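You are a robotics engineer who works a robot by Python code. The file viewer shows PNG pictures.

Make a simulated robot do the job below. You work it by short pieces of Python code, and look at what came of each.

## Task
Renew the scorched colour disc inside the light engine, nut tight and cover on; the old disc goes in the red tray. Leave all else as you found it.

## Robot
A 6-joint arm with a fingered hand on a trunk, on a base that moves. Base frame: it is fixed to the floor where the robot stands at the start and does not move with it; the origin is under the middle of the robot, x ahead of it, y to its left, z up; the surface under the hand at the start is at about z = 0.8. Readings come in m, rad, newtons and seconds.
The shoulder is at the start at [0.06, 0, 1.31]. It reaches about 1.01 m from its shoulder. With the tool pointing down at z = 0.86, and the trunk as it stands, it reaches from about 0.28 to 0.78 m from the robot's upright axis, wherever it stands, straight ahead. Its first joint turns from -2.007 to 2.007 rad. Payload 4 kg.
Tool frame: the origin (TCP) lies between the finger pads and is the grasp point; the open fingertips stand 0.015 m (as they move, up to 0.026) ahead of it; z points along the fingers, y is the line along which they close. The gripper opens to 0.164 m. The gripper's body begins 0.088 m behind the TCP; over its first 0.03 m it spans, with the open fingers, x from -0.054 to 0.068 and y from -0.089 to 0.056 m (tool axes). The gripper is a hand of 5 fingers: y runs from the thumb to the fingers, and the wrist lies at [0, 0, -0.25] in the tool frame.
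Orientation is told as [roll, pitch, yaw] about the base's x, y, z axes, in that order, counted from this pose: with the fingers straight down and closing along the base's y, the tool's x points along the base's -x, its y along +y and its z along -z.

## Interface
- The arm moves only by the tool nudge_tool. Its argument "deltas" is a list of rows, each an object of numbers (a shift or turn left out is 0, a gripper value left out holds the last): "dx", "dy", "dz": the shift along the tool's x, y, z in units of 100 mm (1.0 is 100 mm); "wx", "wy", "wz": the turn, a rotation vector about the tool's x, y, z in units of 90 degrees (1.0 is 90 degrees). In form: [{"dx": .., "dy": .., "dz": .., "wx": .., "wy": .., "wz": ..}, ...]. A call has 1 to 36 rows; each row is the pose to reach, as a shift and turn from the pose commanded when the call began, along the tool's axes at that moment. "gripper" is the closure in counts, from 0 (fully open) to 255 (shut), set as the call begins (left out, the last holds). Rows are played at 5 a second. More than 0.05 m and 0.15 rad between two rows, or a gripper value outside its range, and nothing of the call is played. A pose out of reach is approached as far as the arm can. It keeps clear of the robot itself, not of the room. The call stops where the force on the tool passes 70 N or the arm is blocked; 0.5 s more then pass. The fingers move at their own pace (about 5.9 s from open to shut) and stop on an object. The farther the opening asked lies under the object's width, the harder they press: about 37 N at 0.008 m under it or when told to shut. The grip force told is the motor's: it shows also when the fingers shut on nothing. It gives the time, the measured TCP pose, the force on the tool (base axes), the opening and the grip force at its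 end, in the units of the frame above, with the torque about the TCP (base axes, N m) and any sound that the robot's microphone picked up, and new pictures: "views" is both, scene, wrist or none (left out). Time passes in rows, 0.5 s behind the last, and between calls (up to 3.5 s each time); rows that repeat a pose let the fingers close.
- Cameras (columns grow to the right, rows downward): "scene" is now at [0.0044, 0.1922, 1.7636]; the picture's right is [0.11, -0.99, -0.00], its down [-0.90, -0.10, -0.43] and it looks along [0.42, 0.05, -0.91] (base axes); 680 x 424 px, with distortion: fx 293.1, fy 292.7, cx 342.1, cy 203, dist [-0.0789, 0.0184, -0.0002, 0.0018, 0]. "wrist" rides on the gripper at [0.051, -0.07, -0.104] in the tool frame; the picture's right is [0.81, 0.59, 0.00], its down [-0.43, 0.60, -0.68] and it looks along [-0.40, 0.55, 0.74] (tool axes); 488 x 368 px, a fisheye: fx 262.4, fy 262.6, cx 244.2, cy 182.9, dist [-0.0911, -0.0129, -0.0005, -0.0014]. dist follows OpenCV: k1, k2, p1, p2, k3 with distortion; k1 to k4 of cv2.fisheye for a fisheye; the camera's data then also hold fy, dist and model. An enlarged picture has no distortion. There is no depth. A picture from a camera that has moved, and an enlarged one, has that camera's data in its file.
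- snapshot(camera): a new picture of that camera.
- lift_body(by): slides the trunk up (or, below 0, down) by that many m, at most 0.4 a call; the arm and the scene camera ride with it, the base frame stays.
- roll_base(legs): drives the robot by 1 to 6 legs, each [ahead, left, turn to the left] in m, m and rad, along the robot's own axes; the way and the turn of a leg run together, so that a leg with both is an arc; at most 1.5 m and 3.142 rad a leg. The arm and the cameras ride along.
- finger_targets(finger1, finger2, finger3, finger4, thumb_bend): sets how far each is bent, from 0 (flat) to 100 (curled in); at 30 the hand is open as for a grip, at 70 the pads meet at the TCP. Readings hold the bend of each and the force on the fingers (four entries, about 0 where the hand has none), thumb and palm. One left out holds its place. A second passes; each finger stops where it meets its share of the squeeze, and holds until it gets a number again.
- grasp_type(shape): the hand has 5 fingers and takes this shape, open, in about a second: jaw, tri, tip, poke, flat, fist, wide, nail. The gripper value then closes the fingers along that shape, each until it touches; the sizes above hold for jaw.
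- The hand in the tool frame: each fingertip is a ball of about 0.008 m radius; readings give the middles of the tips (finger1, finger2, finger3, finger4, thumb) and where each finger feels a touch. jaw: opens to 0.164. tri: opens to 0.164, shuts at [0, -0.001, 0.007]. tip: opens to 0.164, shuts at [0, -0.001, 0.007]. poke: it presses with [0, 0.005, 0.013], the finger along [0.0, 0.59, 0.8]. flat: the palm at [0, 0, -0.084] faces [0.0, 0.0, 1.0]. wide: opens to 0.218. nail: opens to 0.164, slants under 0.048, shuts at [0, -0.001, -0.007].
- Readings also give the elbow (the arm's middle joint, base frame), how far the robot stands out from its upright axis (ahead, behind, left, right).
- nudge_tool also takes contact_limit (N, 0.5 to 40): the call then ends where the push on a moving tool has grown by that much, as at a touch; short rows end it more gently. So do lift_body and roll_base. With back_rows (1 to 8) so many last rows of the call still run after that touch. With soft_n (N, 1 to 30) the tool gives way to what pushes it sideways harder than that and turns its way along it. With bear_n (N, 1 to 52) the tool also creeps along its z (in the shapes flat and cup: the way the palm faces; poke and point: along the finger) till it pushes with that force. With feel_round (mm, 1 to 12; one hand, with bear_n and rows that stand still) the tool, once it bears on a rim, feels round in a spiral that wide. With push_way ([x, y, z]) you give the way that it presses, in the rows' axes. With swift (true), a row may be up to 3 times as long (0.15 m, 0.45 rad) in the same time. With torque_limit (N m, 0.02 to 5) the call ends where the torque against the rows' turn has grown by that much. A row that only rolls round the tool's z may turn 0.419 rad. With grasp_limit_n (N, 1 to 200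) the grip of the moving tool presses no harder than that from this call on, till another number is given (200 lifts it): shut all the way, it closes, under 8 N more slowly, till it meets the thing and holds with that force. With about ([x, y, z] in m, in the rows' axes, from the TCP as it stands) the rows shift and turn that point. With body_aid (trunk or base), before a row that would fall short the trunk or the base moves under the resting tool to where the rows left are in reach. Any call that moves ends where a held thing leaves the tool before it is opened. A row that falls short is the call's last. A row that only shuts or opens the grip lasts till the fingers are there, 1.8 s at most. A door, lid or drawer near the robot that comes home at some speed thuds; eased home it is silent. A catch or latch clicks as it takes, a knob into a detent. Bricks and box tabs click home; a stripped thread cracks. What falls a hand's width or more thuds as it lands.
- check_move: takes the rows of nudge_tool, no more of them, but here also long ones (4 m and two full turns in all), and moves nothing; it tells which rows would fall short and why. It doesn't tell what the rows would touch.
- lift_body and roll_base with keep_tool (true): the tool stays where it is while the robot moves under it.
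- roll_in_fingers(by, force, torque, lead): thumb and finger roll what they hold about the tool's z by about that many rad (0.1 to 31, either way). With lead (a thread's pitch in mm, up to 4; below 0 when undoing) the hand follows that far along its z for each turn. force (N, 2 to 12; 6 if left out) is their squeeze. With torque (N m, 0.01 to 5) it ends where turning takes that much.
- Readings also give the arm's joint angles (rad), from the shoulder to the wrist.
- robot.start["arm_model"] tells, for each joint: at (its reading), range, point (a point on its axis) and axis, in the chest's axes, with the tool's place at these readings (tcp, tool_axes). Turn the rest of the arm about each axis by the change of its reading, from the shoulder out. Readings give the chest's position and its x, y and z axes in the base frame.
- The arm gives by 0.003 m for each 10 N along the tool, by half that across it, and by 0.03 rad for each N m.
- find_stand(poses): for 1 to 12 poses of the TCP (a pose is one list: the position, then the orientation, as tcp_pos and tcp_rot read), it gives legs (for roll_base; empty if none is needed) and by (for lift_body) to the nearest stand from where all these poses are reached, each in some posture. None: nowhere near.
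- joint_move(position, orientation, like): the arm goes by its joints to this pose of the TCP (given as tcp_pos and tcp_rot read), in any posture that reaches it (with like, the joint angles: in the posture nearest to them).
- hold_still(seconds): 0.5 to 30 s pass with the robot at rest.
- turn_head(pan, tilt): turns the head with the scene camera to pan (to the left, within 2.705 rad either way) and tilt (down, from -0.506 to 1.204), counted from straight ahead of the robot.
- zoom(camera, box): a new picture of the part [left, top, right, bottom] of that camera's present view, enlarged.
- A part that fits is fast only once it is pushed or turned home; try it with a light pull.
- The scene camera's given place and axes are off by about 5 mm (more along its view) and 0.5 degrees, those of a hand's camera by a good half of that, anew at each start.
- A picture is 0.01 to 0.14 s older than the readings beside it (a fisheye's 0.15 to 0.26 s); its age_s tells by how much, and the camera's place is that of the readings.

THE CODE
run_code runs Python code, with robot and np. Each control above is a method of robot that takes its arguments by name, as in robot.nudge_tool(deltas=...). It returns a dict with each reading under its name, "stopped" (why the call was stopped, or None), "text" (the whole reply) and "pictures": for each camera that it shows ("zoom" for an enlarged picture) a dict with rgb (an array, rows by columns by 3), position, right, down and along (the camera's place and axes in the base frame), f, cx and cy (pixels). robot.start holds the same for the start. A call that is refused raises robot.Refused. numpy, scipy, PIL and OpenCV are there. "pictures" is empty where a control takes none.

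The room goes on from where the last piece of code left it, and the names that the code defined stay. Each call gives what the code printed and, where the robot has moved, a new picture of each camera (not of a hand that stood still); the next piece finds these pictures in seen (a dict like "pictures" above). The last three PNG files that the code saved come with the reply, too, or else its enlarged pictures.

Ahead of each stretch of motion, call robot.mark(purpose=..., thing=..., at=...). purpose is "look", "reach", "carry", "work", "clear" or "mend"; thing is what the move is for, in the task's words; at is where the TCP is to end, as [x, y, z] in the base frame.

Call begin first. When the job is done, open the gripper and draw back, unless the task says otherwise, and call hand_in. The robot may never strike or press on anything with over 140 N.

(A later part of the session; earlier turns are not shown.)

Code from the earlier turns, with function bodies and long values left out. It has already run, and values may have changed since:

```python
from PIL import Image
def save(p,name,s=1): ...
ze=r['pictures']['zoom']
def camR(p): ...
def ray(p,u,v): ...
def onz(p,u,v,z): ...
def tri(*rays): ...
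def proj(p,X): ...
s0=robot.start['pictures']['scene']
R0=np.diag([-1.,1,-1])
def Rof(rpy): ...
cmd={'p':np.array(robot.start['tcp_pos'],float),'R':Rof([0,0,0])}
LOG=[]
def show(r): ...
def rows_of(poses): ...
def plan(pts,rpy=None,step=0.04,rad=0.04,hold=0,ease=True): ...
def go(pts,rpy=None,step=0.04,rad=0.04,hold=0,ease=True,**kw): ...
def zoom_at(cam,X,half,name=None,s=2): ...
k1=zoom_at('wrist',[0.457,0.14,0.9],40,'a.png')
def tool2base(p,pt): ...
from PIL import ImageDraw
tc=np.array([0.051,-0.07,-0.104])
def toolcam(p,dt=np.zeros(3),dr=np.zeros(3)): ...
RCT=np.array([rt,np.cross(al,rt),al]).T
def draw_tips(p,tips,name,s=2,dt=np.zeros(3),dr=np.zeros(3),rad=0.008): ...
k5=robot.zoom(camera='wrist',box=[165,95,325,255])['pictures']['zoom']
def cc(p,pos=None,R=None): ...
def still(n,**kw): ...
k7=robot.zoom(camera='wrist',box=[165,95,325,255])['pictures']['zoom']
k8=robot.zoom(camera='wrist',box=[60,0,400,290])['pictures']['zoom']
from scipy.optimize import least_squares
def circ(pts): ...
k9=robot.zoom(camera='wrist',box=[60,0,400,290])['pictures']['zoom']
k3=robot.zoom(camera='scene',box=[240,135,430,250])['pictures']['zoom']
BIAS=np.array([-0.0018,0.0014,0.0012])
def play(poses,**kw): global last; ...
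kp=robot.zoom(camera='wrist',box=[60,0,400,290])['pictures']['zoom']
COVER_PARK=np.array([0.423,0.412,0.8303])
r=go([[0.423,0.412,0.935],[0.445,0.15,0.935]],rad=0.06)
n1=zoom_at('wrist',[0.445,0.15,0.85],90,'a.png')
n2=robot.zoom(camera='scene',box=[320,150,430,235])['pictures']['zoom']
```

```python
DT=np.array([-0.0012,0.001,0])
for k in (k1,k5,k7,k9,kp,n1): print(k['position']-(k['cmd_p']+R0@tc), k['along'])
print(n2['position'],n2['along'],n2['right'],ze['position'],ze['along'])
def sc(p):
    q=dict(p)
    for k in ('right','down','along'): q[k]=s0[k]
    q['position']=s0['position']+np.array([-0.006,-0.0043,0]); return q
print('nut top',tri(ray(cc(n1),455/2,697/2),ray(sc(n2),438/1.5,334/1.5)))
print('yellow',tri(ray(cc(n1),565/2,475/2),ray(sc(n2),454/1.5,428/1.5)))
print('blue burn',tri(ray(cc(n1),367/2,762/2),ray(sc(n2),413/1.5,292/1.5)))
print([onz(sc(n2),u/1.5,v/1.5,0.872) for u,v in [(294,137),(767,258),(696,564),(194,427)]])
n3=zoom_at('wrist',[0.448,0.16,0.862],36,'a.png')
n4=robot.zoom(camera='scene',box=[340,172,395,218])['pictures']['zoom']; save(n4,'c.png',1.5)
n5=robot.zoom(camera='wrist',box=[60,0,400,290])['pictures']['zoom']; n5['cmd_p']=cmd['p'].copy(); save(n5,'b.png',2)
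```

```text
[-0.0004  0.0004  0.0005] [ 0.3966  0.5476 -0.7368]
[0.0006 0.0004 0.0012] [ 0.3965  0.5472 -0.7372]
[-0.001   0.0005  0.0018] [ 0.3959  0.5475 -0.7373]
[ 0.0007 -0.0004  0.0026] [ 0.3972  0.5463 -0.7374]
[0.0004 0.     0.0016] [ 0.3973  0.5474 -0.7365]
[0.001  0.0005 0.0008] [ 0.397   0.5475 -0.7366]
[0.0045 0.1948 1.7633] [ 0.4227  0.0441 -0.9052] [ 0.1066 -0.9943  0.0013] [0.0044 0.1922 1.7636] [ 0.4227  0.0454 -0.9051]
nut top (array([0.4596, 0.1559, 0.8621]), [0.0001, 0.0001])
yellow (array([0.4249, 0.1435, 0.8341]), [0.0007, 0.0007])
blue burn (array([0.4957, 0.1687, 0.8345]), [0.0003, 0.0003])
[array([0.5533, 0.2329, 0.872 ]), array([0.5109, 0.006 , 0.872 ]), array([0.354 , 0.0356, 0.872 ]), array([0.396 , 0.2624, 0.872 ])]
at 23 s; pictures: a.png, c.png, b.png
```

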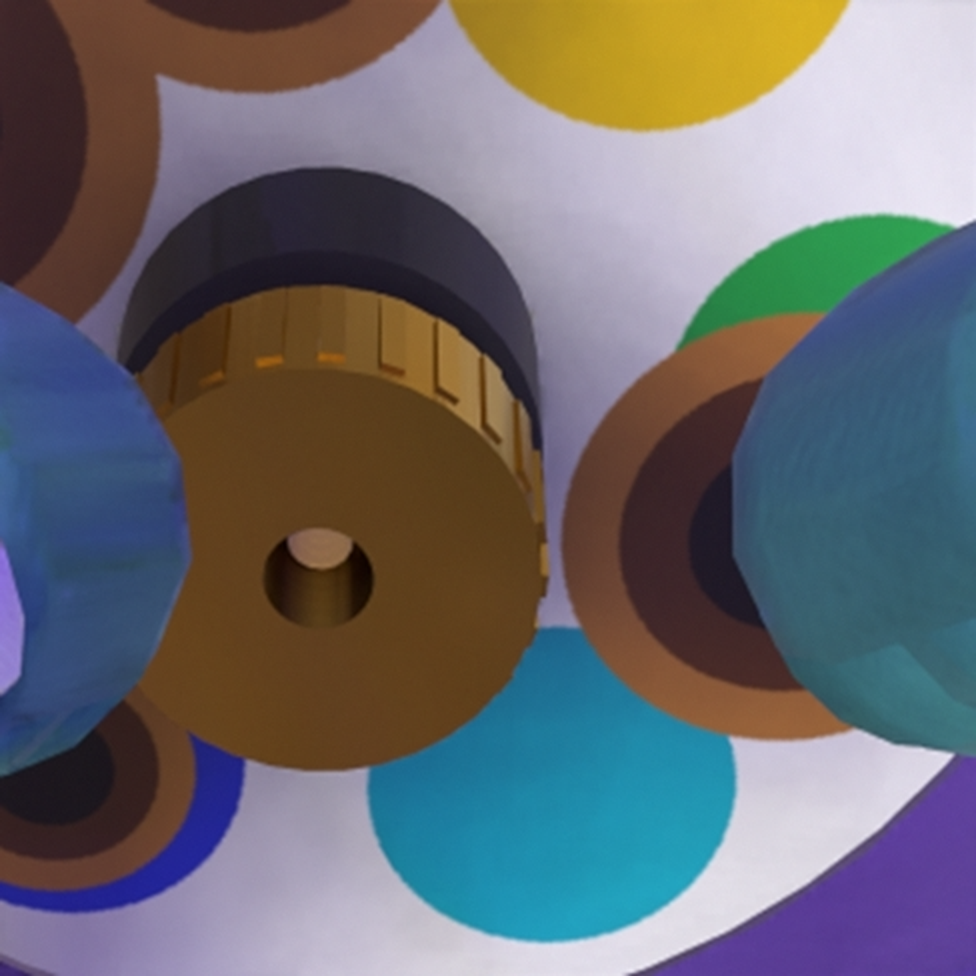

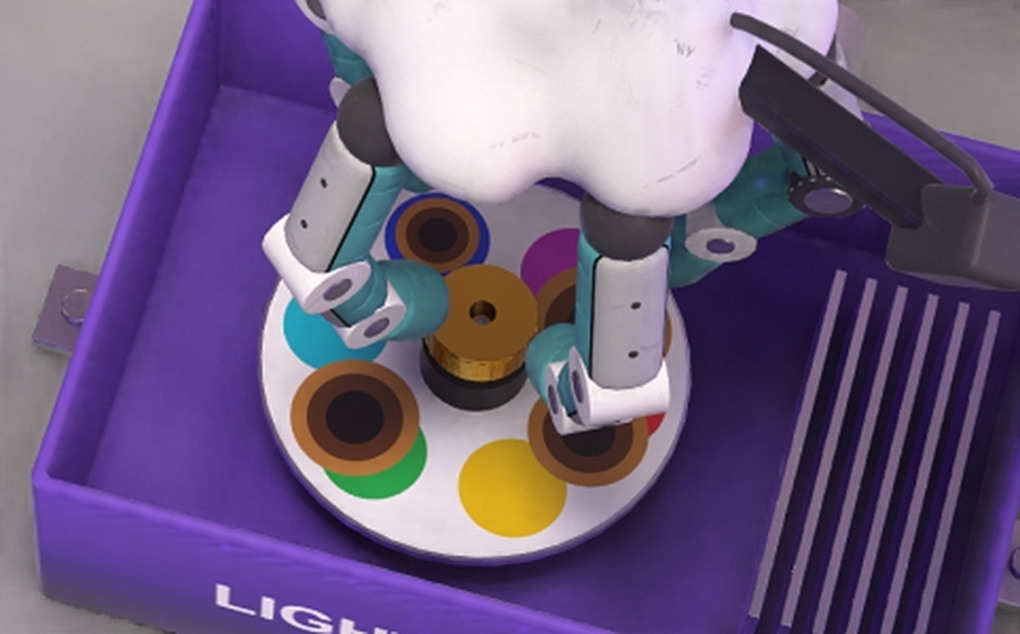

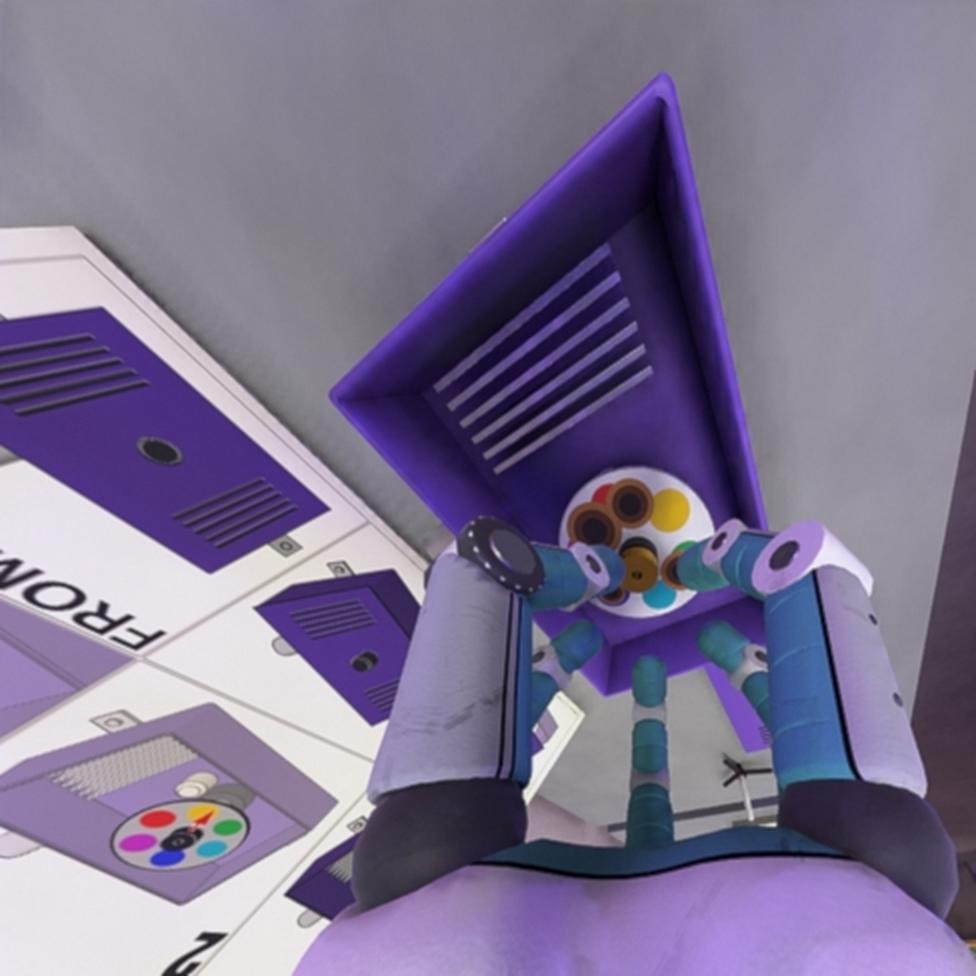

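```python
q=cc(n3); zt=0.862
c=onz(q,318/2,578/2,zt); print('c',c)
print('nut r',[np.linalg.norm(onz(q,u/2,v/2,zt)-c) for u,v in [(320,368),(541,570),(320,771)]],'hole r',[np.linalg.norm(onz(q,u/2,v/2,zt)-c) for u,v in [(263,578),(374,578)]])
from scipy.optimize import brentq
def zfor(q,u,v,c,r,lo=0.80,hi=0.87): 
    return least_squares(lambda z:np.linalg.norm(onz(q,u/2,v/2,z[0])[:2]-c[:2])-r,[lo]).x[0]
print('nut bottom',zfor(q,322,285,c,0.0143),'hub top',zfor(q,324,250,c,0.015),zfor(q,324,250,c,0.0155),'hub bottom',zfor(q,326,167,c,0.015),zfor(q,326,167,c,0.0155))
print('spindle top',zfor(q,320,540,c,0))
def draw_circles(p,q,circs,name,s=2):
    im=Image.fromarray(p['rgb']).resize((int(p['rgb'].shape[1]*s),int(p['rgb'].shape[0]*s)),Image.LANCZOS); d=ImageDraw.Draw(im)
    for c,r in circs:
        pts=[np.array(c)+r*np.array([np.cos(x),np.sin(x),0]) for x in np.linspace(0,2*np.pi,60)]
        for x in proj(q,pts):
            x=(x+.5)*s-.5; d.ellipse([x[0]-1,x[1]-1,x[0]+1,x[1]+1],fill=(0,255,0))
    im.save(name)
x,y=c[:2]
draw_circles(n3,q,[([x,y,zt],0.014),([x,y,zt],0.0035),([x,y,zt-0.012],0.014),([x,y,zt-0.014],0.015),([x,y,zt-0.028],0.015)],'a.png')
draw_circles(n1,cc(n1),[([x,y,zt-0.028],0.055)],'b.png')
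draw_circles(n4,sc(n4),[([x,y,zt],0.014),([x,y,zt-0.012],0.014),([x,y,zt-0.028],0.015),([x,y,zt-0.028],0.055)],'c.png',1.5)
```

```text
c [0.4597 0.156  0.862 ]
nut r [np.float64(0.013770516041237957), np.float64(0.013772749551652976), np.float64(0.01391159982306273)] hole r [np.float64(0.0033990344682500876), np.float64(0.003460045422028612)]
nut bottom 0.7888691077615024 hub top 0.7805625195178237 0.7794258498333252 hub bottom 0.8358452207543772 0.8370585567027161
spindle top 0.8572293635018644
at 23 s; pictures: a.png, b.png, c.png
```

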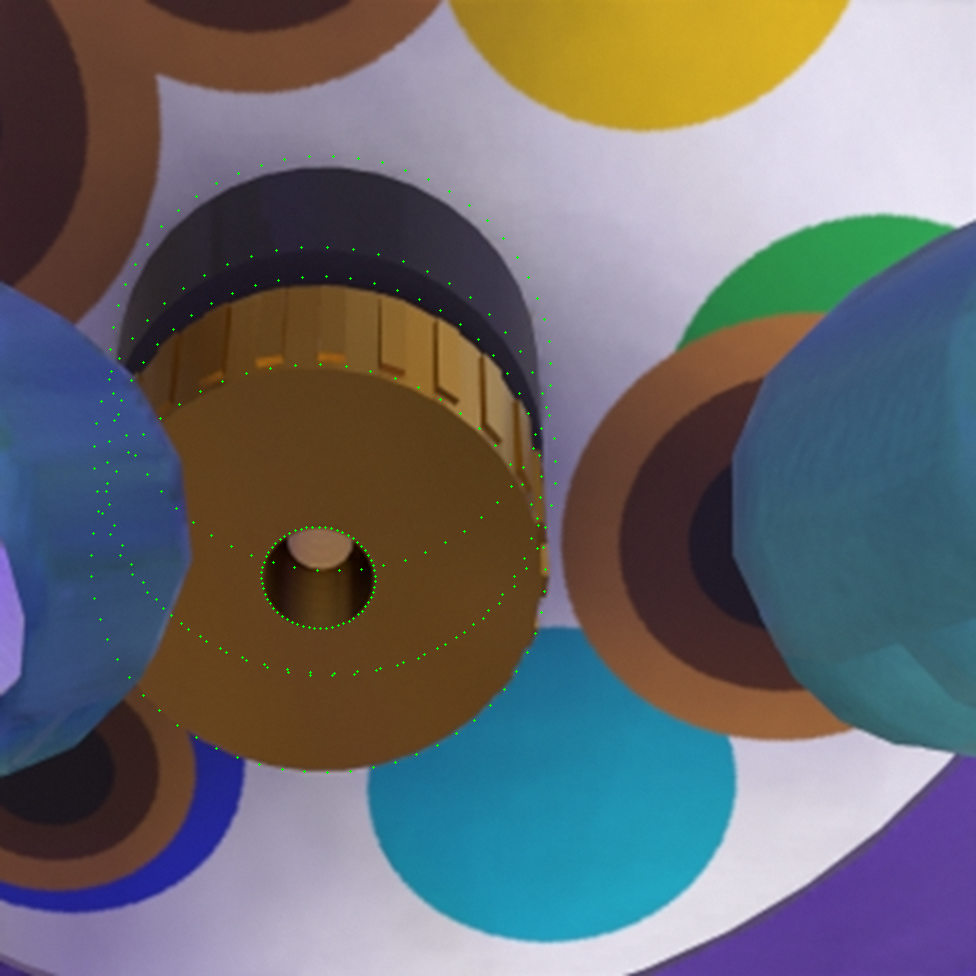

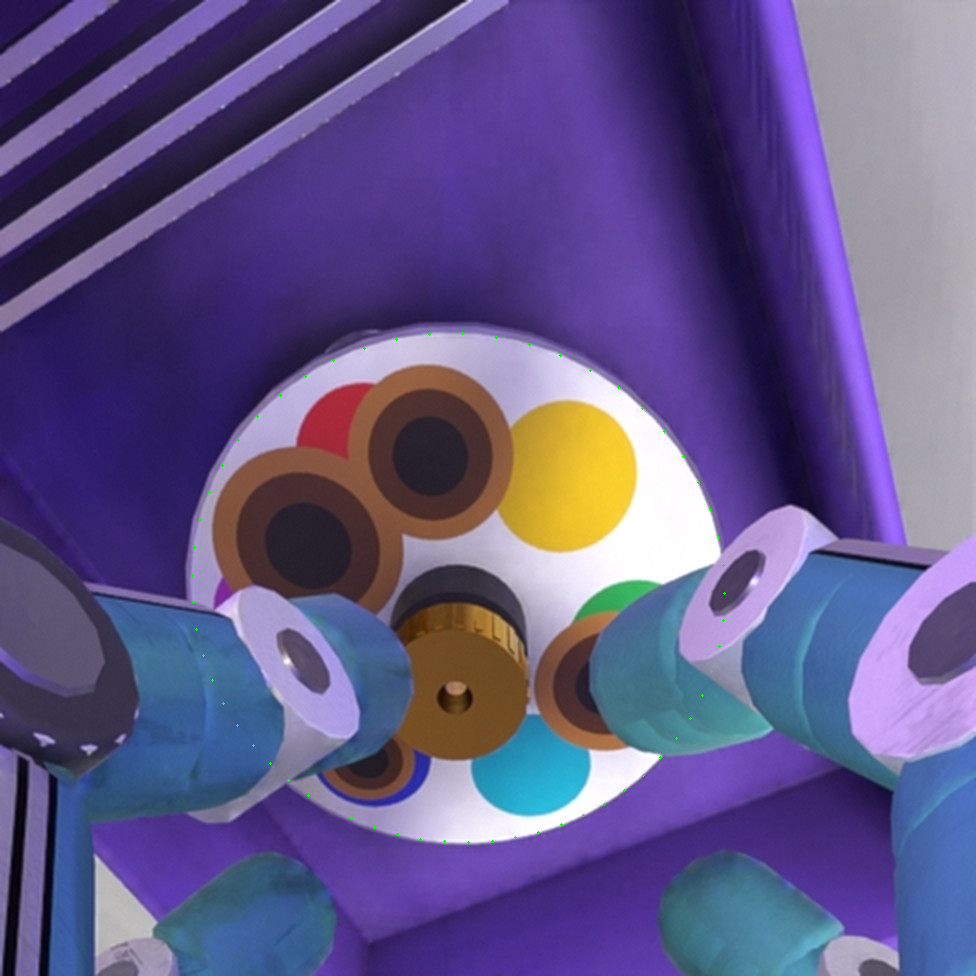

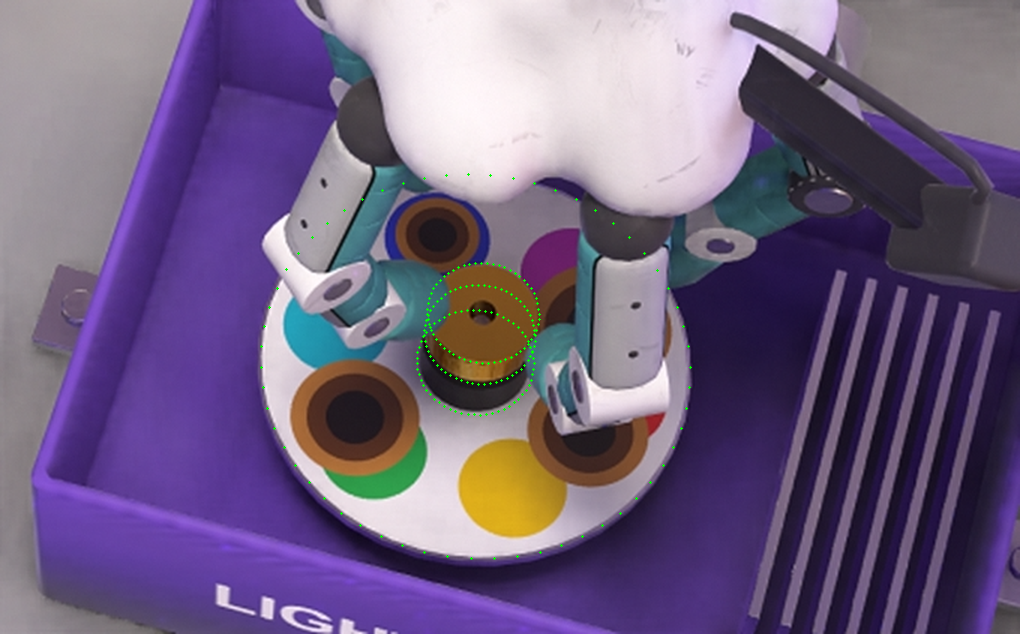

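```python
cmd['yaw']=0.0
def rows_of(poses):
    rows=[]; R=Rof([0,0,cmd['yaw']])
    for p,yw in poses:
        d=R.T@(np.array(p)-cmd['p'])*10
        rows.append(dict(dx=float(d[0]),dy=float(d[1]),dz=float(d[2]),wz=float(-(yw-cmd['yaw'])/(np.pi/2))))
    return rows
def plan(pts,yaw=None,step=0.04,rad=0.04,hold=0,ease=True,wstep=0.38):
    P=[cmd['p']]+[np.array(p,float) for p in pts]
    D=[P[0]]
    for i in range(1,len(P)-1):
        a,b,c=P[i-1],P[i],P[i+1]
        la,lc=np.linalg.norm(b-a),np.linalg.norm(c-b)
        s=b+(a-b)/la*min(rad,la/2); e=b+(c-b)/lc*min(rad,lc/2)
        for t in np.linspace(0,1,15): D.append((1-t)**2*s+2*t*(1-t)*b+t*t*e)
    D.append(P[-1]); D=np.array(D)
    S=np.r_[0,np.cumsum(np.linalg.norm(np.diff(D,axis=0),axis=1))]; L=S[-1]
    dy=0 if yaw is None else yaw-cmd['yaw']
    for n in range(1,37):
        v=np.array([min(1,(i+1)/4,(n-i)/4) if ease else 1 for i in range(n)],float); v/=v.sum()
        if v.max()*L<=step+1e-9 and v.max()*abs(dy)<=wstep: break
    T=np.cumsum(v)
    poses=[(np.array([np.interp(t*L,S,D[:,k]) for k in range(3)]),cmd['yaw']+dy*t) for t in T]
    return poses+[poses[-1]]*hold
def wrap(a): return (a+np.pi)%(2*np.pi)-np.pi
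def play(poses,**kw):
    global last
    p0=cmd['p'].copy()
    r=robot.nudge_tool(deltas=rows_of(poses),**kw); last=r
    m=np.array(r['tcp_pos'])-BIAS
    j=r['joint angles']; yj=-(j[0]+j[6]+1.572); ym=yj+wrap(r['tcp_rot'][2]-0.002-yj)
    if r['stopped']:
        P=[p0]+[np.array(p) for p,_ in poses]; best=(1e9,None)
        for i in range(len(poses)):
            a,b=P[i],P[i+1]; L=np.dot(b-a,b-a); t=np.clip(np.dot(m-a,b-a)/L,0,1) if L>0 else 0
            q=a+t*(b-a); d=np.linalg.norm(q-m)
            if d<best[0]: best=(d,q)
        cmd['p']=best[1]
        if abs(poses[-1][1]-cmd['yaw'])>1e-6: cmd['yaw']=ym
    else:
        cmd['p'],cmd['yaw']=np.array(poses[-1][0]),poses[-1][1]
    if 'bear_n' in kw: cmd['p'][2]=m[2]
    if 'feel_round' in kw or 'soft_n' in kw: cmd['p']=m.copy()
    cmd['R']=Rof([0,0,cmd['yaw']])
    show(r); print('   rows',len(poses),'cmd',cmd['p'],round(cmd['yaw'],3),'meas-cmd',m-cmd['p'],round(ym-cmd['yaw'],3))
    LOG.append((cmd['p'].copy(),r))
    return r
def go(pts,yaw=None,step=0.04,rad=0.04,hold=0,ease=True,wstep=0.38,**kw):
    return play(plan(pts,yaw,step,rad,hold,ease,wstep),**kw)
def still(n,**kw): return play([(cmd['p'].copy(),cmd['yaw'])]*n,**kw)
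def wz(box=[185,115,305,235],name='a.png'):
    z=robot.zoom(camera='wrist',box=box)['pictures']['zoom']; z['cmd_p']=cmd['p'].copy(); z['cmd_R']=cmd['R'].copy()
    if name: save(z,name,2)
    return z
SP=np.array([0.4597,0.156])
robot.mark(purpose='reach',thing='nut',at=[*SP,0.866])
try:
    r=go([[*SP,0.91],[*SP,0.866]],yaw=-4.0,step=0.012)
except robot.Refused as e:
    print('refused',e)
m1=wz()
draw_circles(m1,cc(m1),[([*SP,zt],0.014),([*SP,zt],0.0035),([*SP,zt-0.012],0.014),([*SP,zt-0.016],0.014),([*SP,zt-0.028],0.014)],'a.png')
```

```text
refused row 2 steps farther than a row can; nothing moved
at 23 s; pictures: scene, wrist, a.png
```

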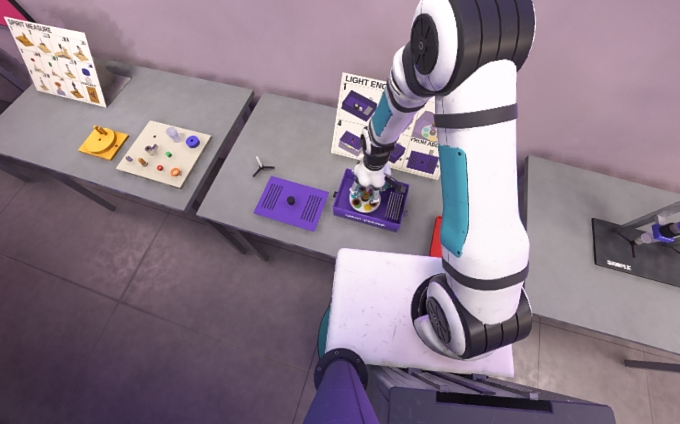

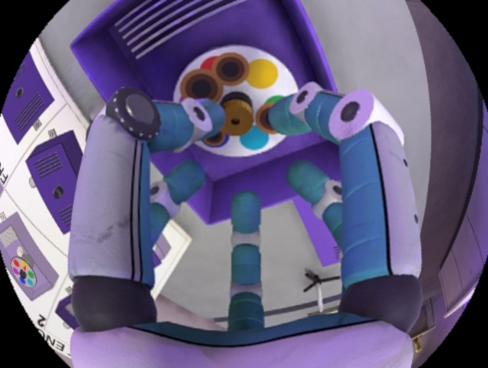

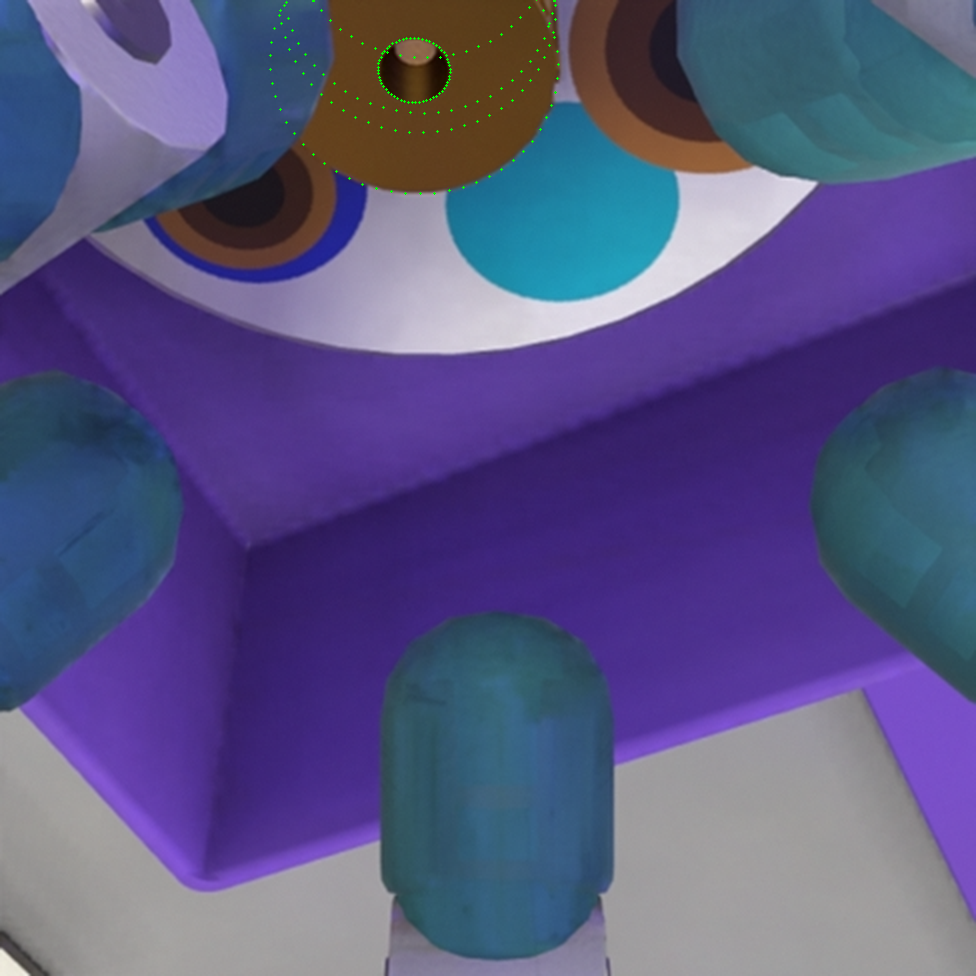

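```python
robot.mark(purpose='reach',thing='nut',at=[*SP,0.866])
r=go([[*SP,0.91],[*SP,0.866]],yaw=-4.0,step=0.012,wstep=0.149)
m1=wz()
draw_circles(m1,cc(m1),[([*SP,zt],0.014),([*SP,zt],0.0035),([*SP,zt-0.012],0.014),([*SP,zt-0.016],0.014),([*SP,zt-0.028],0.014)],'a.png')
```

```text
{'stopped': None, 'time_s': 29.6, 'tcp_pos': [0.4572, 0.1569, 0.8666], 'tcp_rot': [0.002, 0.0, 2.283], 'force': [-0.1, 0.1, -0.3], 'torque': [-0.01, 0.01, 0.01], 'width': 0.0475, 'grasp_force': 0.0, 'finger forces': [0.1, 0.0, 0.0, 0.0, 0.0, 0.0]}
   > joints allow a turn about the tool's z of: [0.175, -5.76]
   rows 30 cmd [0.4597 0.156  0.866 ] -4.0 meas-cmd [-0.0007 -0.0005 -0.0006] -0.002
at 30 s; pictures: scene, wrist, a.png
```

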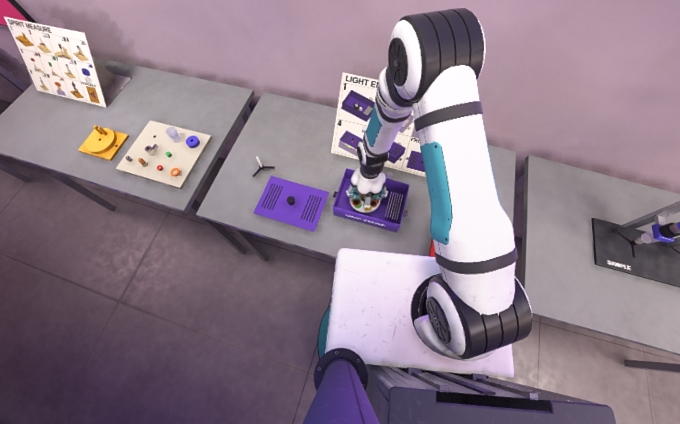

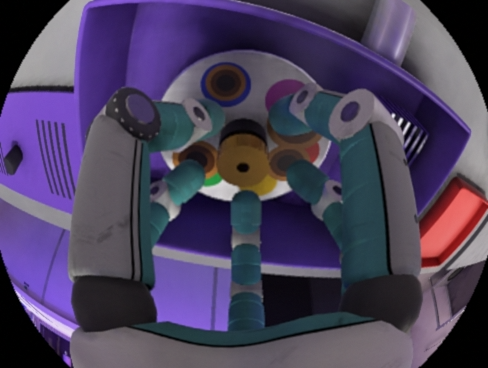

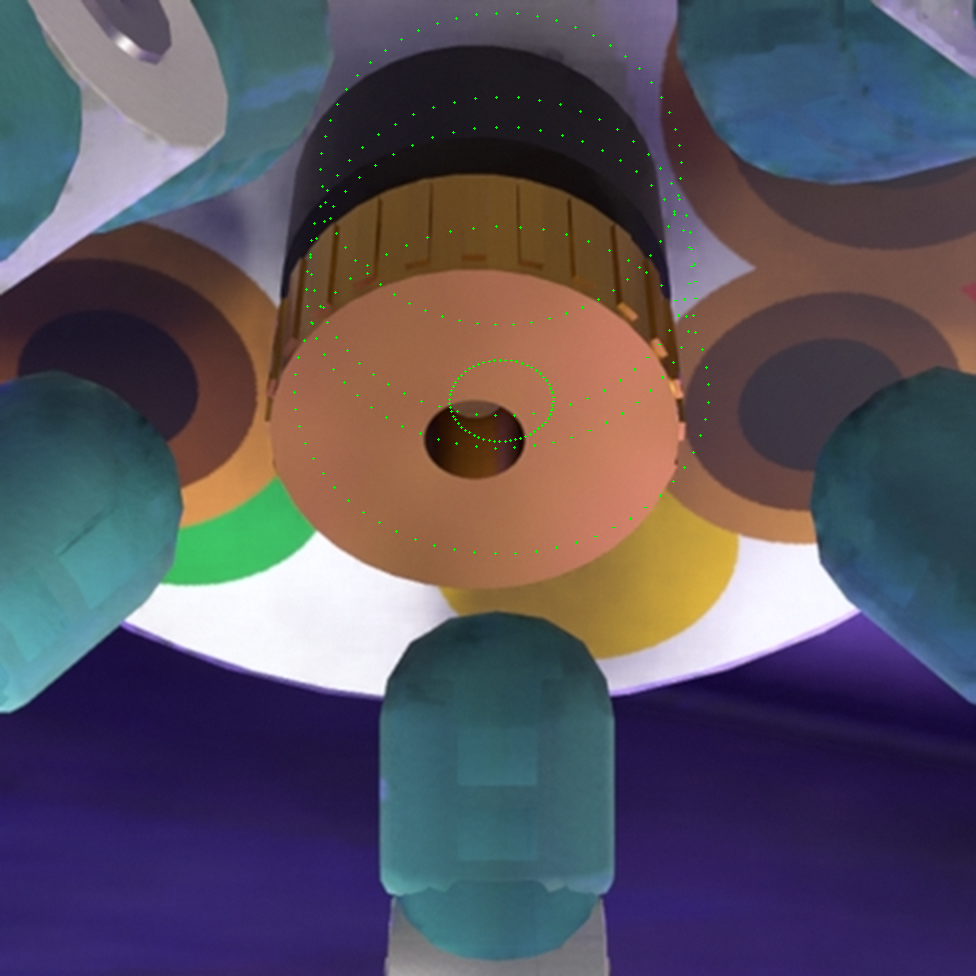

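```python
print(tri(ray(cc(n3),318/2,578/2),ray(cc(m1),474.5/2,440/2)))
for z in (0.861,0.862,0.863,0.864,0.865):
    a=onz(cc(m1),474.5/2,440/2,z); b=onz(cc(n3),318/2,578/2,z)
    print(z,a,b,np.mean([np.linalg.norm(onz(cc(m1),u/2,v/2,z)-a) for u,v in [(271,430),(679,430),(475,268),(475,589)]]),np.mean([np.linalg.norm(onz(cc(n3),u/2,v/2,z)-b) for u,v in [(320,368),(541,570),(320,771)]]))
print(m1['position']-(cmd['p']+cmd['R']@tc), m1['along'], cmd['R']@RCT[:,2])
```

```text
(array([0.4586, 0.1565, 0.8641]), [0.0013, 0.0013])
0.861 [0.4553 0.1575 0.861 ] [0.4601 0.1565 0.861 ] 0.01423245165078281 0.01389635789837996
0.862 [0.4561 0.1575 0.862 ] [0.4597 0.156  0.862 ] 0.014101878699858184 0.013818288471984555
0.863 [0.457  0.1576 0.863 ] [0.4594 0.1556 0.863 ] 0.013971305748933557 0.013740219045589188
0.864 [0.4578 0.1576 0.864 ] [0.459  0.1552 0.864 ] 0.01384073279800896 0.013662149619193792
0.865 [0.4586 0.1577 0.865 ] [0.4586 0.1548 0.865 ] 0.013710159847084335 0.013584080192798395
[-0.0011  0.002   0.001 ] [-0.6762 -0.0568 -0.7345] [-0.6743 -0.0568 -0.7363]
at 30 s; pictures: none, as the robot has not moved
```

```python
SP=np.array([0.4578,0.157]); zt=0.863
robot.mark(purpose='reach',thing='nut',at=[*SP,0.863])
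r=go([[*SP,0.863]],step=0.003,hold=6,gripper=255,grasp_limit_n=15)
def touchc(r):
    try:
        a=circ(r['touch'])[0]; b=circ(r['fingertips'])[0]; c=(a+b)/2
        print('touch circle',a,'tips',b,'base',cmd['p']+cmd['R']@np.array([c[0],c[1],0]))
        return c
    except Exception as e: print('no circle',e)
touchc(r)
m2=wz()
def nut_overlay(m,name='a.png',z=None):
    z=zt if z is None else z
    draw_circles(m,cc(m),[([*SP,z],0.014),([*SP,z],0.0035),([*SP,z-0.012],0.014),([*SP,zt-0.016],0.014),([*SP,zt-0.028],0.014)],name)
nut_overlay(m2)
```

```text
{'stopped': None, 'time_s': 31.7, 'tcp_pos': [0.4569, 0.1586, 0.8646], 'tcp_rot': [0.002, 0.0, 2.283], 'force': [-1.0, 0.7, -0.9], 'torque': [0.02, 0.03, -0.03], 'width': 0.0199, 'grasp_force': 12.9, 'finger forces': [9.6, 11.0, 11.7, 11.6, 13.4, 0.1]}
   > mean force: [-0.32, 0.53, 0.55]
   > touch: [[0.0131, -0.0042, 0.0057], [0.009, 0.0098, 0.0069], [-0.0084, 0.0103, 0.0075], [-0.0114, -0.0053, 0.0072], [-0.0014, -0.0127, 0.007]]
   > joints allow a turn about the tool's z of: [0.175, -5.76]
   rows 8 cmd [0.4578 0.157  0.863 ] -4.0 meas-cmd [0.0009 0.0002 0.0004] -0.002
touch circle [0.0004 0.0002 0.0132] tips [0.0005 0.0001 0.0182] base [0.458  0.1565 0.863 ]
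at 32 s; pictures: scene, wrist, a.png
```

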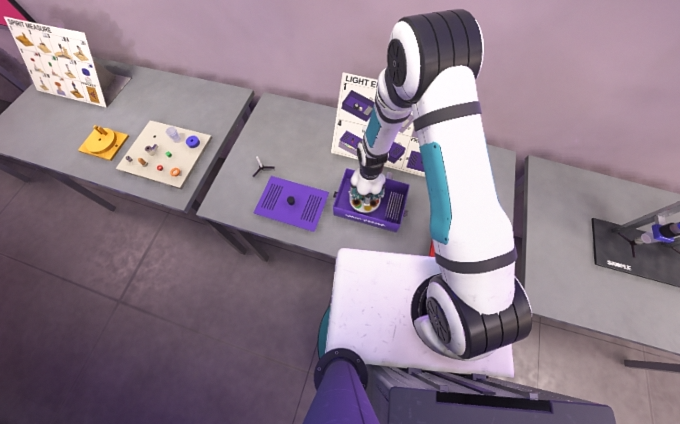

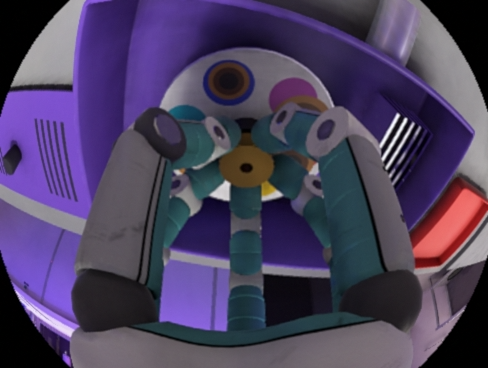

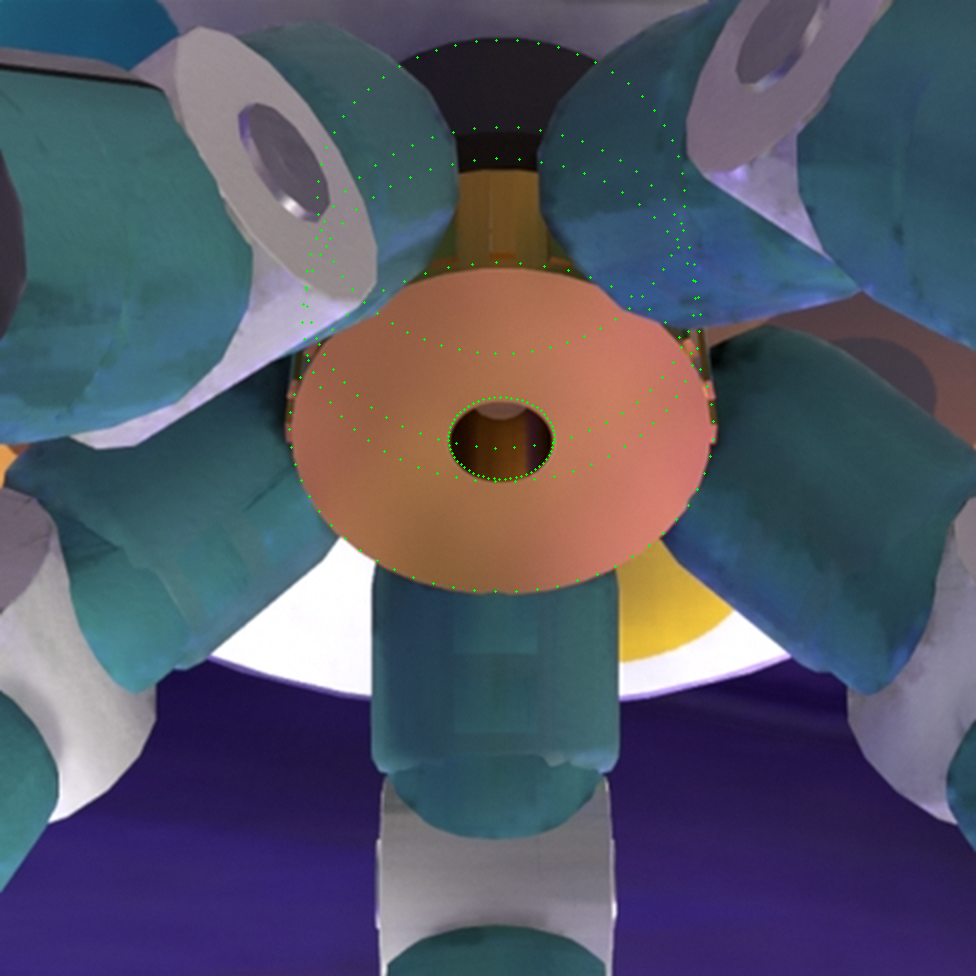

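```python
robot.mark(purpose='work',thing='nut',at=[*SP,0.865])
r=go([cmd['p'].copy()],yaw=1.6,wstep=0.3,bear_n=1.5,push_way=[0,0,-1],torque_limit=1.2)
touchc(r)
m3=wz(); nut_overlay(m3)
```

```text
{'stopped': None, 'time_s': 36.8, 'tcp_pos': [0.4559, 0.1586, 0.8648], 'tcp_rot': [0.002, -0.004, 1.601], 'force': [-0.7, 1.3, -1.3], 'torque': [0.05, 0.02, -0.02], 'width': 0.019, 'grasp_force': 14.7, 'finger forces': [12.8, 14.3, 14.0, 14.4, 17.1, 0.0]}
   > touch: [[0.0131, -0.0047, 0.0051], [0.0091, 0.0103, 0.0075], [-0.0083, 0.01, 0.0068], [-0.0121, -0.0043, 0.007], [-0.001, -0.0141, 0.0068]]
   > joints allow a turn about the tool's z of: [5.76, -0.175]
   rows 22 cmd [0.4578 0.157  0.8636] 1.6 meas-cmd [-0.0001  0.0002  0.    ] -0.001
touch circle [ 0.0006 -0.0003  0.0135] tips [ 0.0003 -0.      0.0183] base [0.458  0.1566 0.8636]
at 37 s; pictures: scene, wrist, a.png
```

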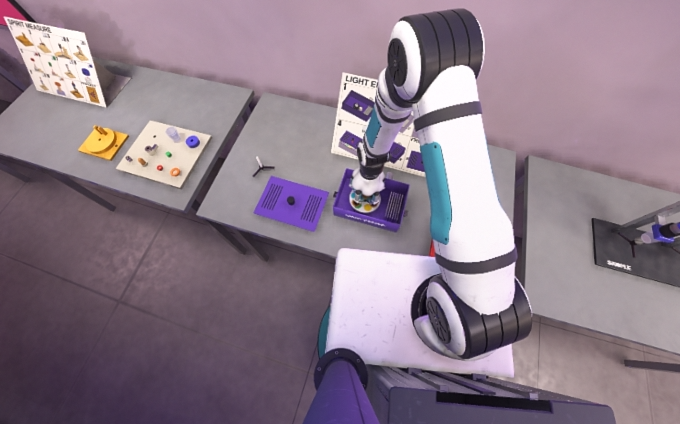

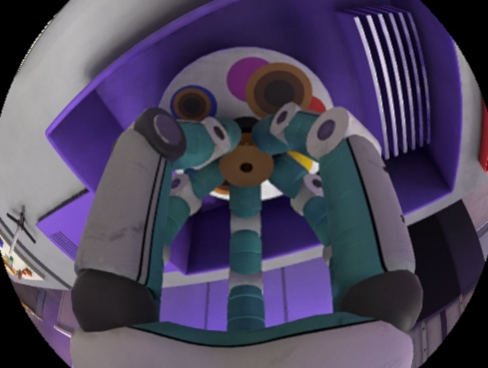

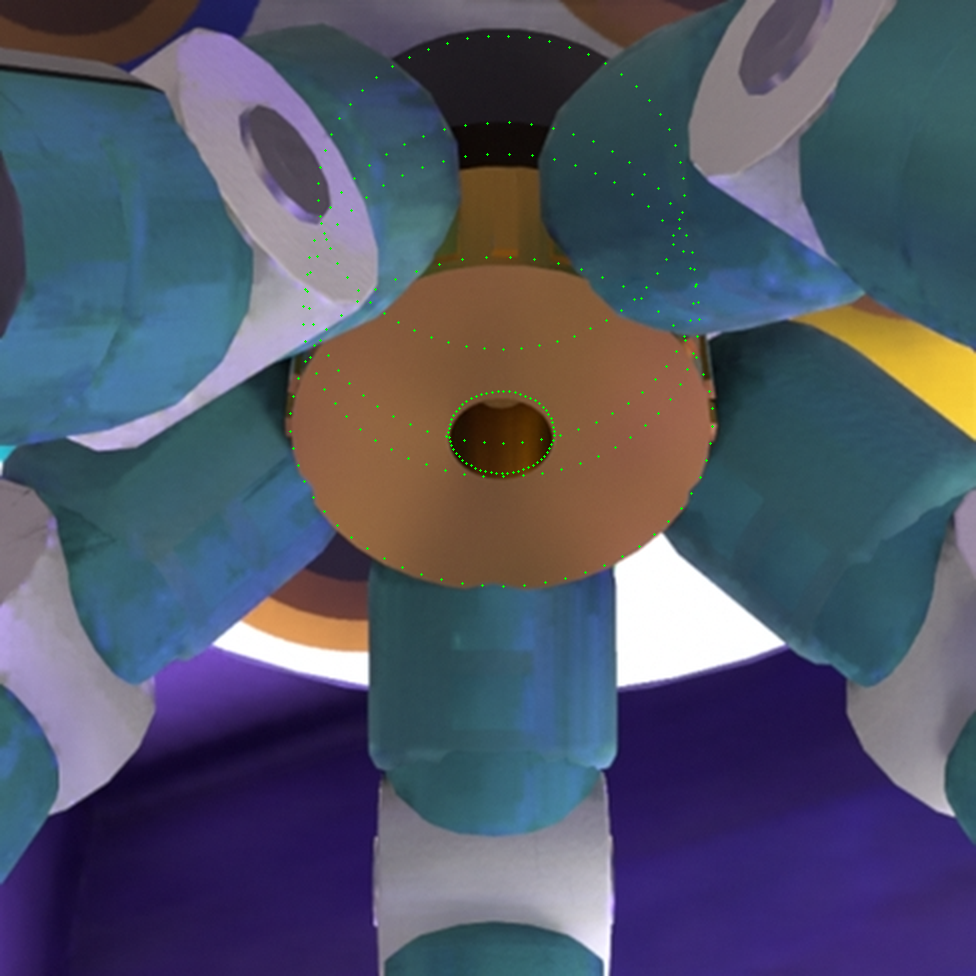

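```python
turned=5.6
def undo_stroke():
    global turned
    z=0.863+turned/(2*np.pi)*0.001
    p=np.array([*SP,z])
    robot.mark(purpose='work',thing='nut',at=[*SP,z+0.001])
    p0=cmd['p'].copy(); cmd['p']=p; P=plan([p],yaw=-4.05,wstep=0.41); cmd['p']=p0
    play([(p0,cmd['yaw']),(p,cmd['yaw'])]+P,gripper=196)
    P=plan([p],yaw=1.65,wstep=0.41)
    r=play([(p,cmd['yaw'])]*3+P,gripper=255,bear_n=1.5,push_way=[0,0,-1])
    turned+=5.7
    touchc(r); print('turned',turned,'rise',cmd['p'][2]-z)
    return cmd['p'][2]-z
undo_stroke()
m4=wz(); nut_overlay(m4)
```

```text
{'stopped': None, 'time_s': 41.9, 'tcp_pos': [0.4569, 0.157, 0.8672], 'tcp_rot': [0.006, -0.001, 2.229], 'force': [0.2, 0.5, 0.0], 'torque': [0.03, 0.0, 0.02], 'width': 0.0385, 'grasp_force': 0.1, 'finger forces': [0.0, 0.0, 0.0, 0.0, 0.0, 0.0]}
   > joints allow a turn about the tool's z of: [0.175, -5.76]
   rows 19 cmd [0.4578 0.157  0.8639] -4.05 meas-cmd [ 0.0009 -0.0014  0.0021] -0.006
{'stopped': None, 'time_s': 48.4, 'tcp_pos': [0.4569, 0.1574, 0.8679], 'tcp_rot': [0.006, 0.002, 1.648], 'force': [-0.2, 1.3, -3.5], 'torque': [0.0, -0.01, 0.0], 'width': 0.0206, 'grasp_force': 15.1, 'finger forces': [11.7, 13.9, 13.4, 14.6, 14.6, 0.1]}
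   > touch: [[0.0126, -0.004, 0.0063], [0.0062, 0.0112, 0.0061], [-0.0066, 0.0113, 0.007], [-0.0128, -0.0036, 0.007], [-0.0006, -0.0134, 0.0072]]
   > joints allow a turn about the tool's z of: [5.76, -0.175]
   rows 20 cmd [0.4578 0.157  0.8667] 1.65 meas-cmd [ 0.0009 -0.001   0.    ] -0.004
touch circle [-0.0001 -0.0003  0.0132] tips [-0.0002 -0.      0.0182] base [0.4579 0.1571 0.8667]
turned 11.3 rise 0.002808732318685392
at 48 s; pictures: scene, wrist, a.png
```

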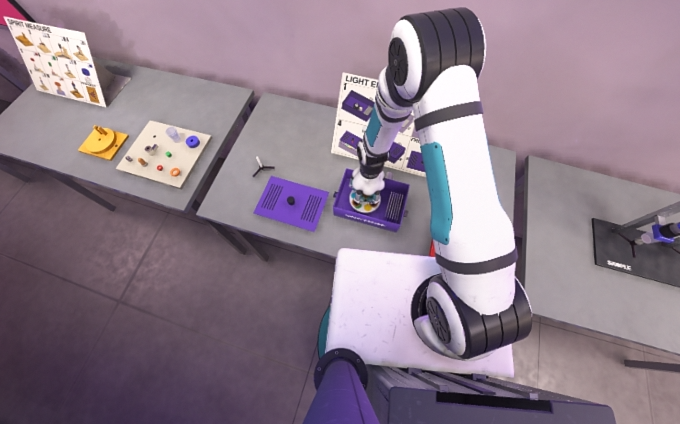

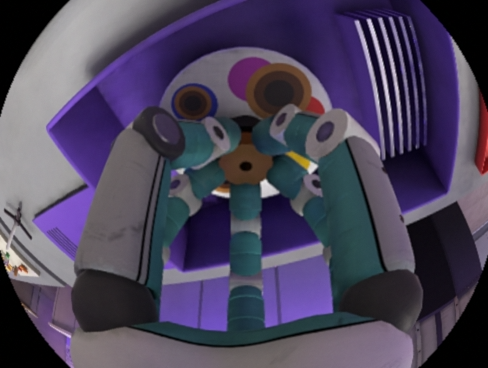

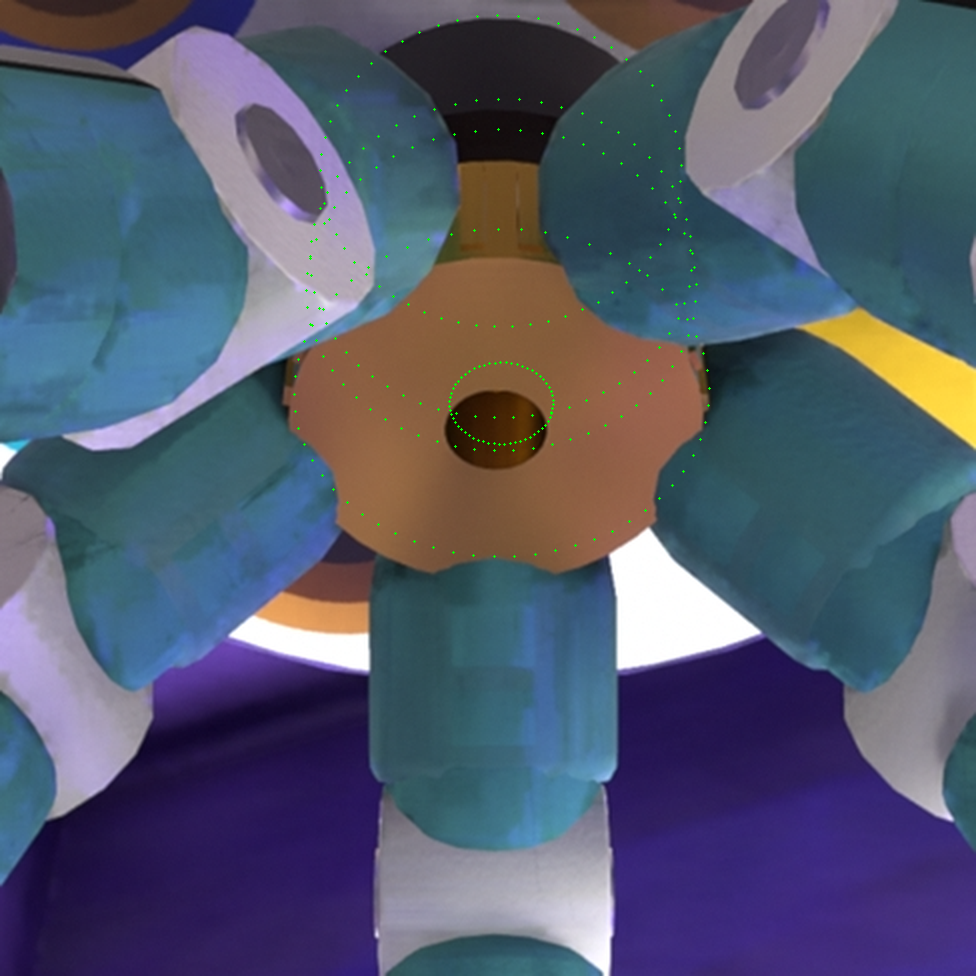

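```python
def undo_stroke():
    global turned
    z=0.8625+turned/(2*np.pi)*0.001
    p=np.array([*SP,z])
    robot.mark(purpose='work',thing='nut',at=[*SP,z+0.001])
    p0=cmd['p'].copy(); cmd['p']=p; P=plan([p],yaw=-4.05,wstep=0.41); cmd['p']=p0
    play([(p0,cmd['yaw']),(p,cmd['yaw'])]+P,gripper=196)
    P=plan([p],yaw=1.65,wstep=0.41)
    r=play([(p,cmd['yaw'])]*3+P,gripper=255,bear_n=1.5,push_way=[0,0,-1])
    cmd['p'][2]+=0.0007
    turned+=5.7
    touchc(r); print('turned',turned,'rise',cmd['p'][2]-z)
    return cmd['p'][2]-z
cmd['p'][2]+=0.0007
rise=undo_stroke()
m4=wz(); nut_overlay(m4)
```

```text
{'stopped': None, 'time_s': 53.6, 'tcp_pos': [0.4558, 0.1583, 0.8662], 'tcp_rot': [0.001, -0.001, 2.233], 'force': [0.2, -0.5, 0.3], 'torque': [-0.01, 0.02, -0.01], 'width': 0.0392, 'grasp_force': 0.0, 'finger forces': [0.1, 0.0, 0.0, 0.1, 0.0, 0.0]}
   > joints allow a turn about the tool's z of: [0.175, -5.76]
   rows 19 cmd [0.4578 0.157  0.8643] -4.05 meas-cmd [-0.0002 -0.0001  0.0007] -0.002
{'stopped': None, 'time_s': 60.4, 'tcp_pos': [0.4557, 0.1594, 0.8675], 'tcp_rot': [0.006, 0.004, 1.651], 'force': [0.2, 1.9, -2.9], 'torque': [-0.01, -0.02, -0.03], 'width': 0.0237, 'grasp_force': 14.7, 'finger forces': [14.2, 12.4, 13.3, 12.5, 12.4, 0.0]}
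   > touch: [[0.0131, -0.0049, 0.0061], [0.0086, 0.0114, 0.0069], [-0.0077, 0.011, 0.0058], [-0.0115, -0.0041, 0.0059], [0.0014, -0.0136, 0.0059]]
   > joints allow a turn about the tool's z of: [5.76, -0.175]
   rows 20 cmd [0.4578 0.157  0.8663] 1.65 meas-cmd [-0.0003  0.001   0.    ] -0.001
touch circle [0.0009 0.0003 0.0135] tips [ 0.0007 -0.0006  0.0186] base [0.458  0.1562 0.867 ]
turned 17.0 rise 0.0027015491430616434
at 60 s; pictures: scene, wrist, a.png
```

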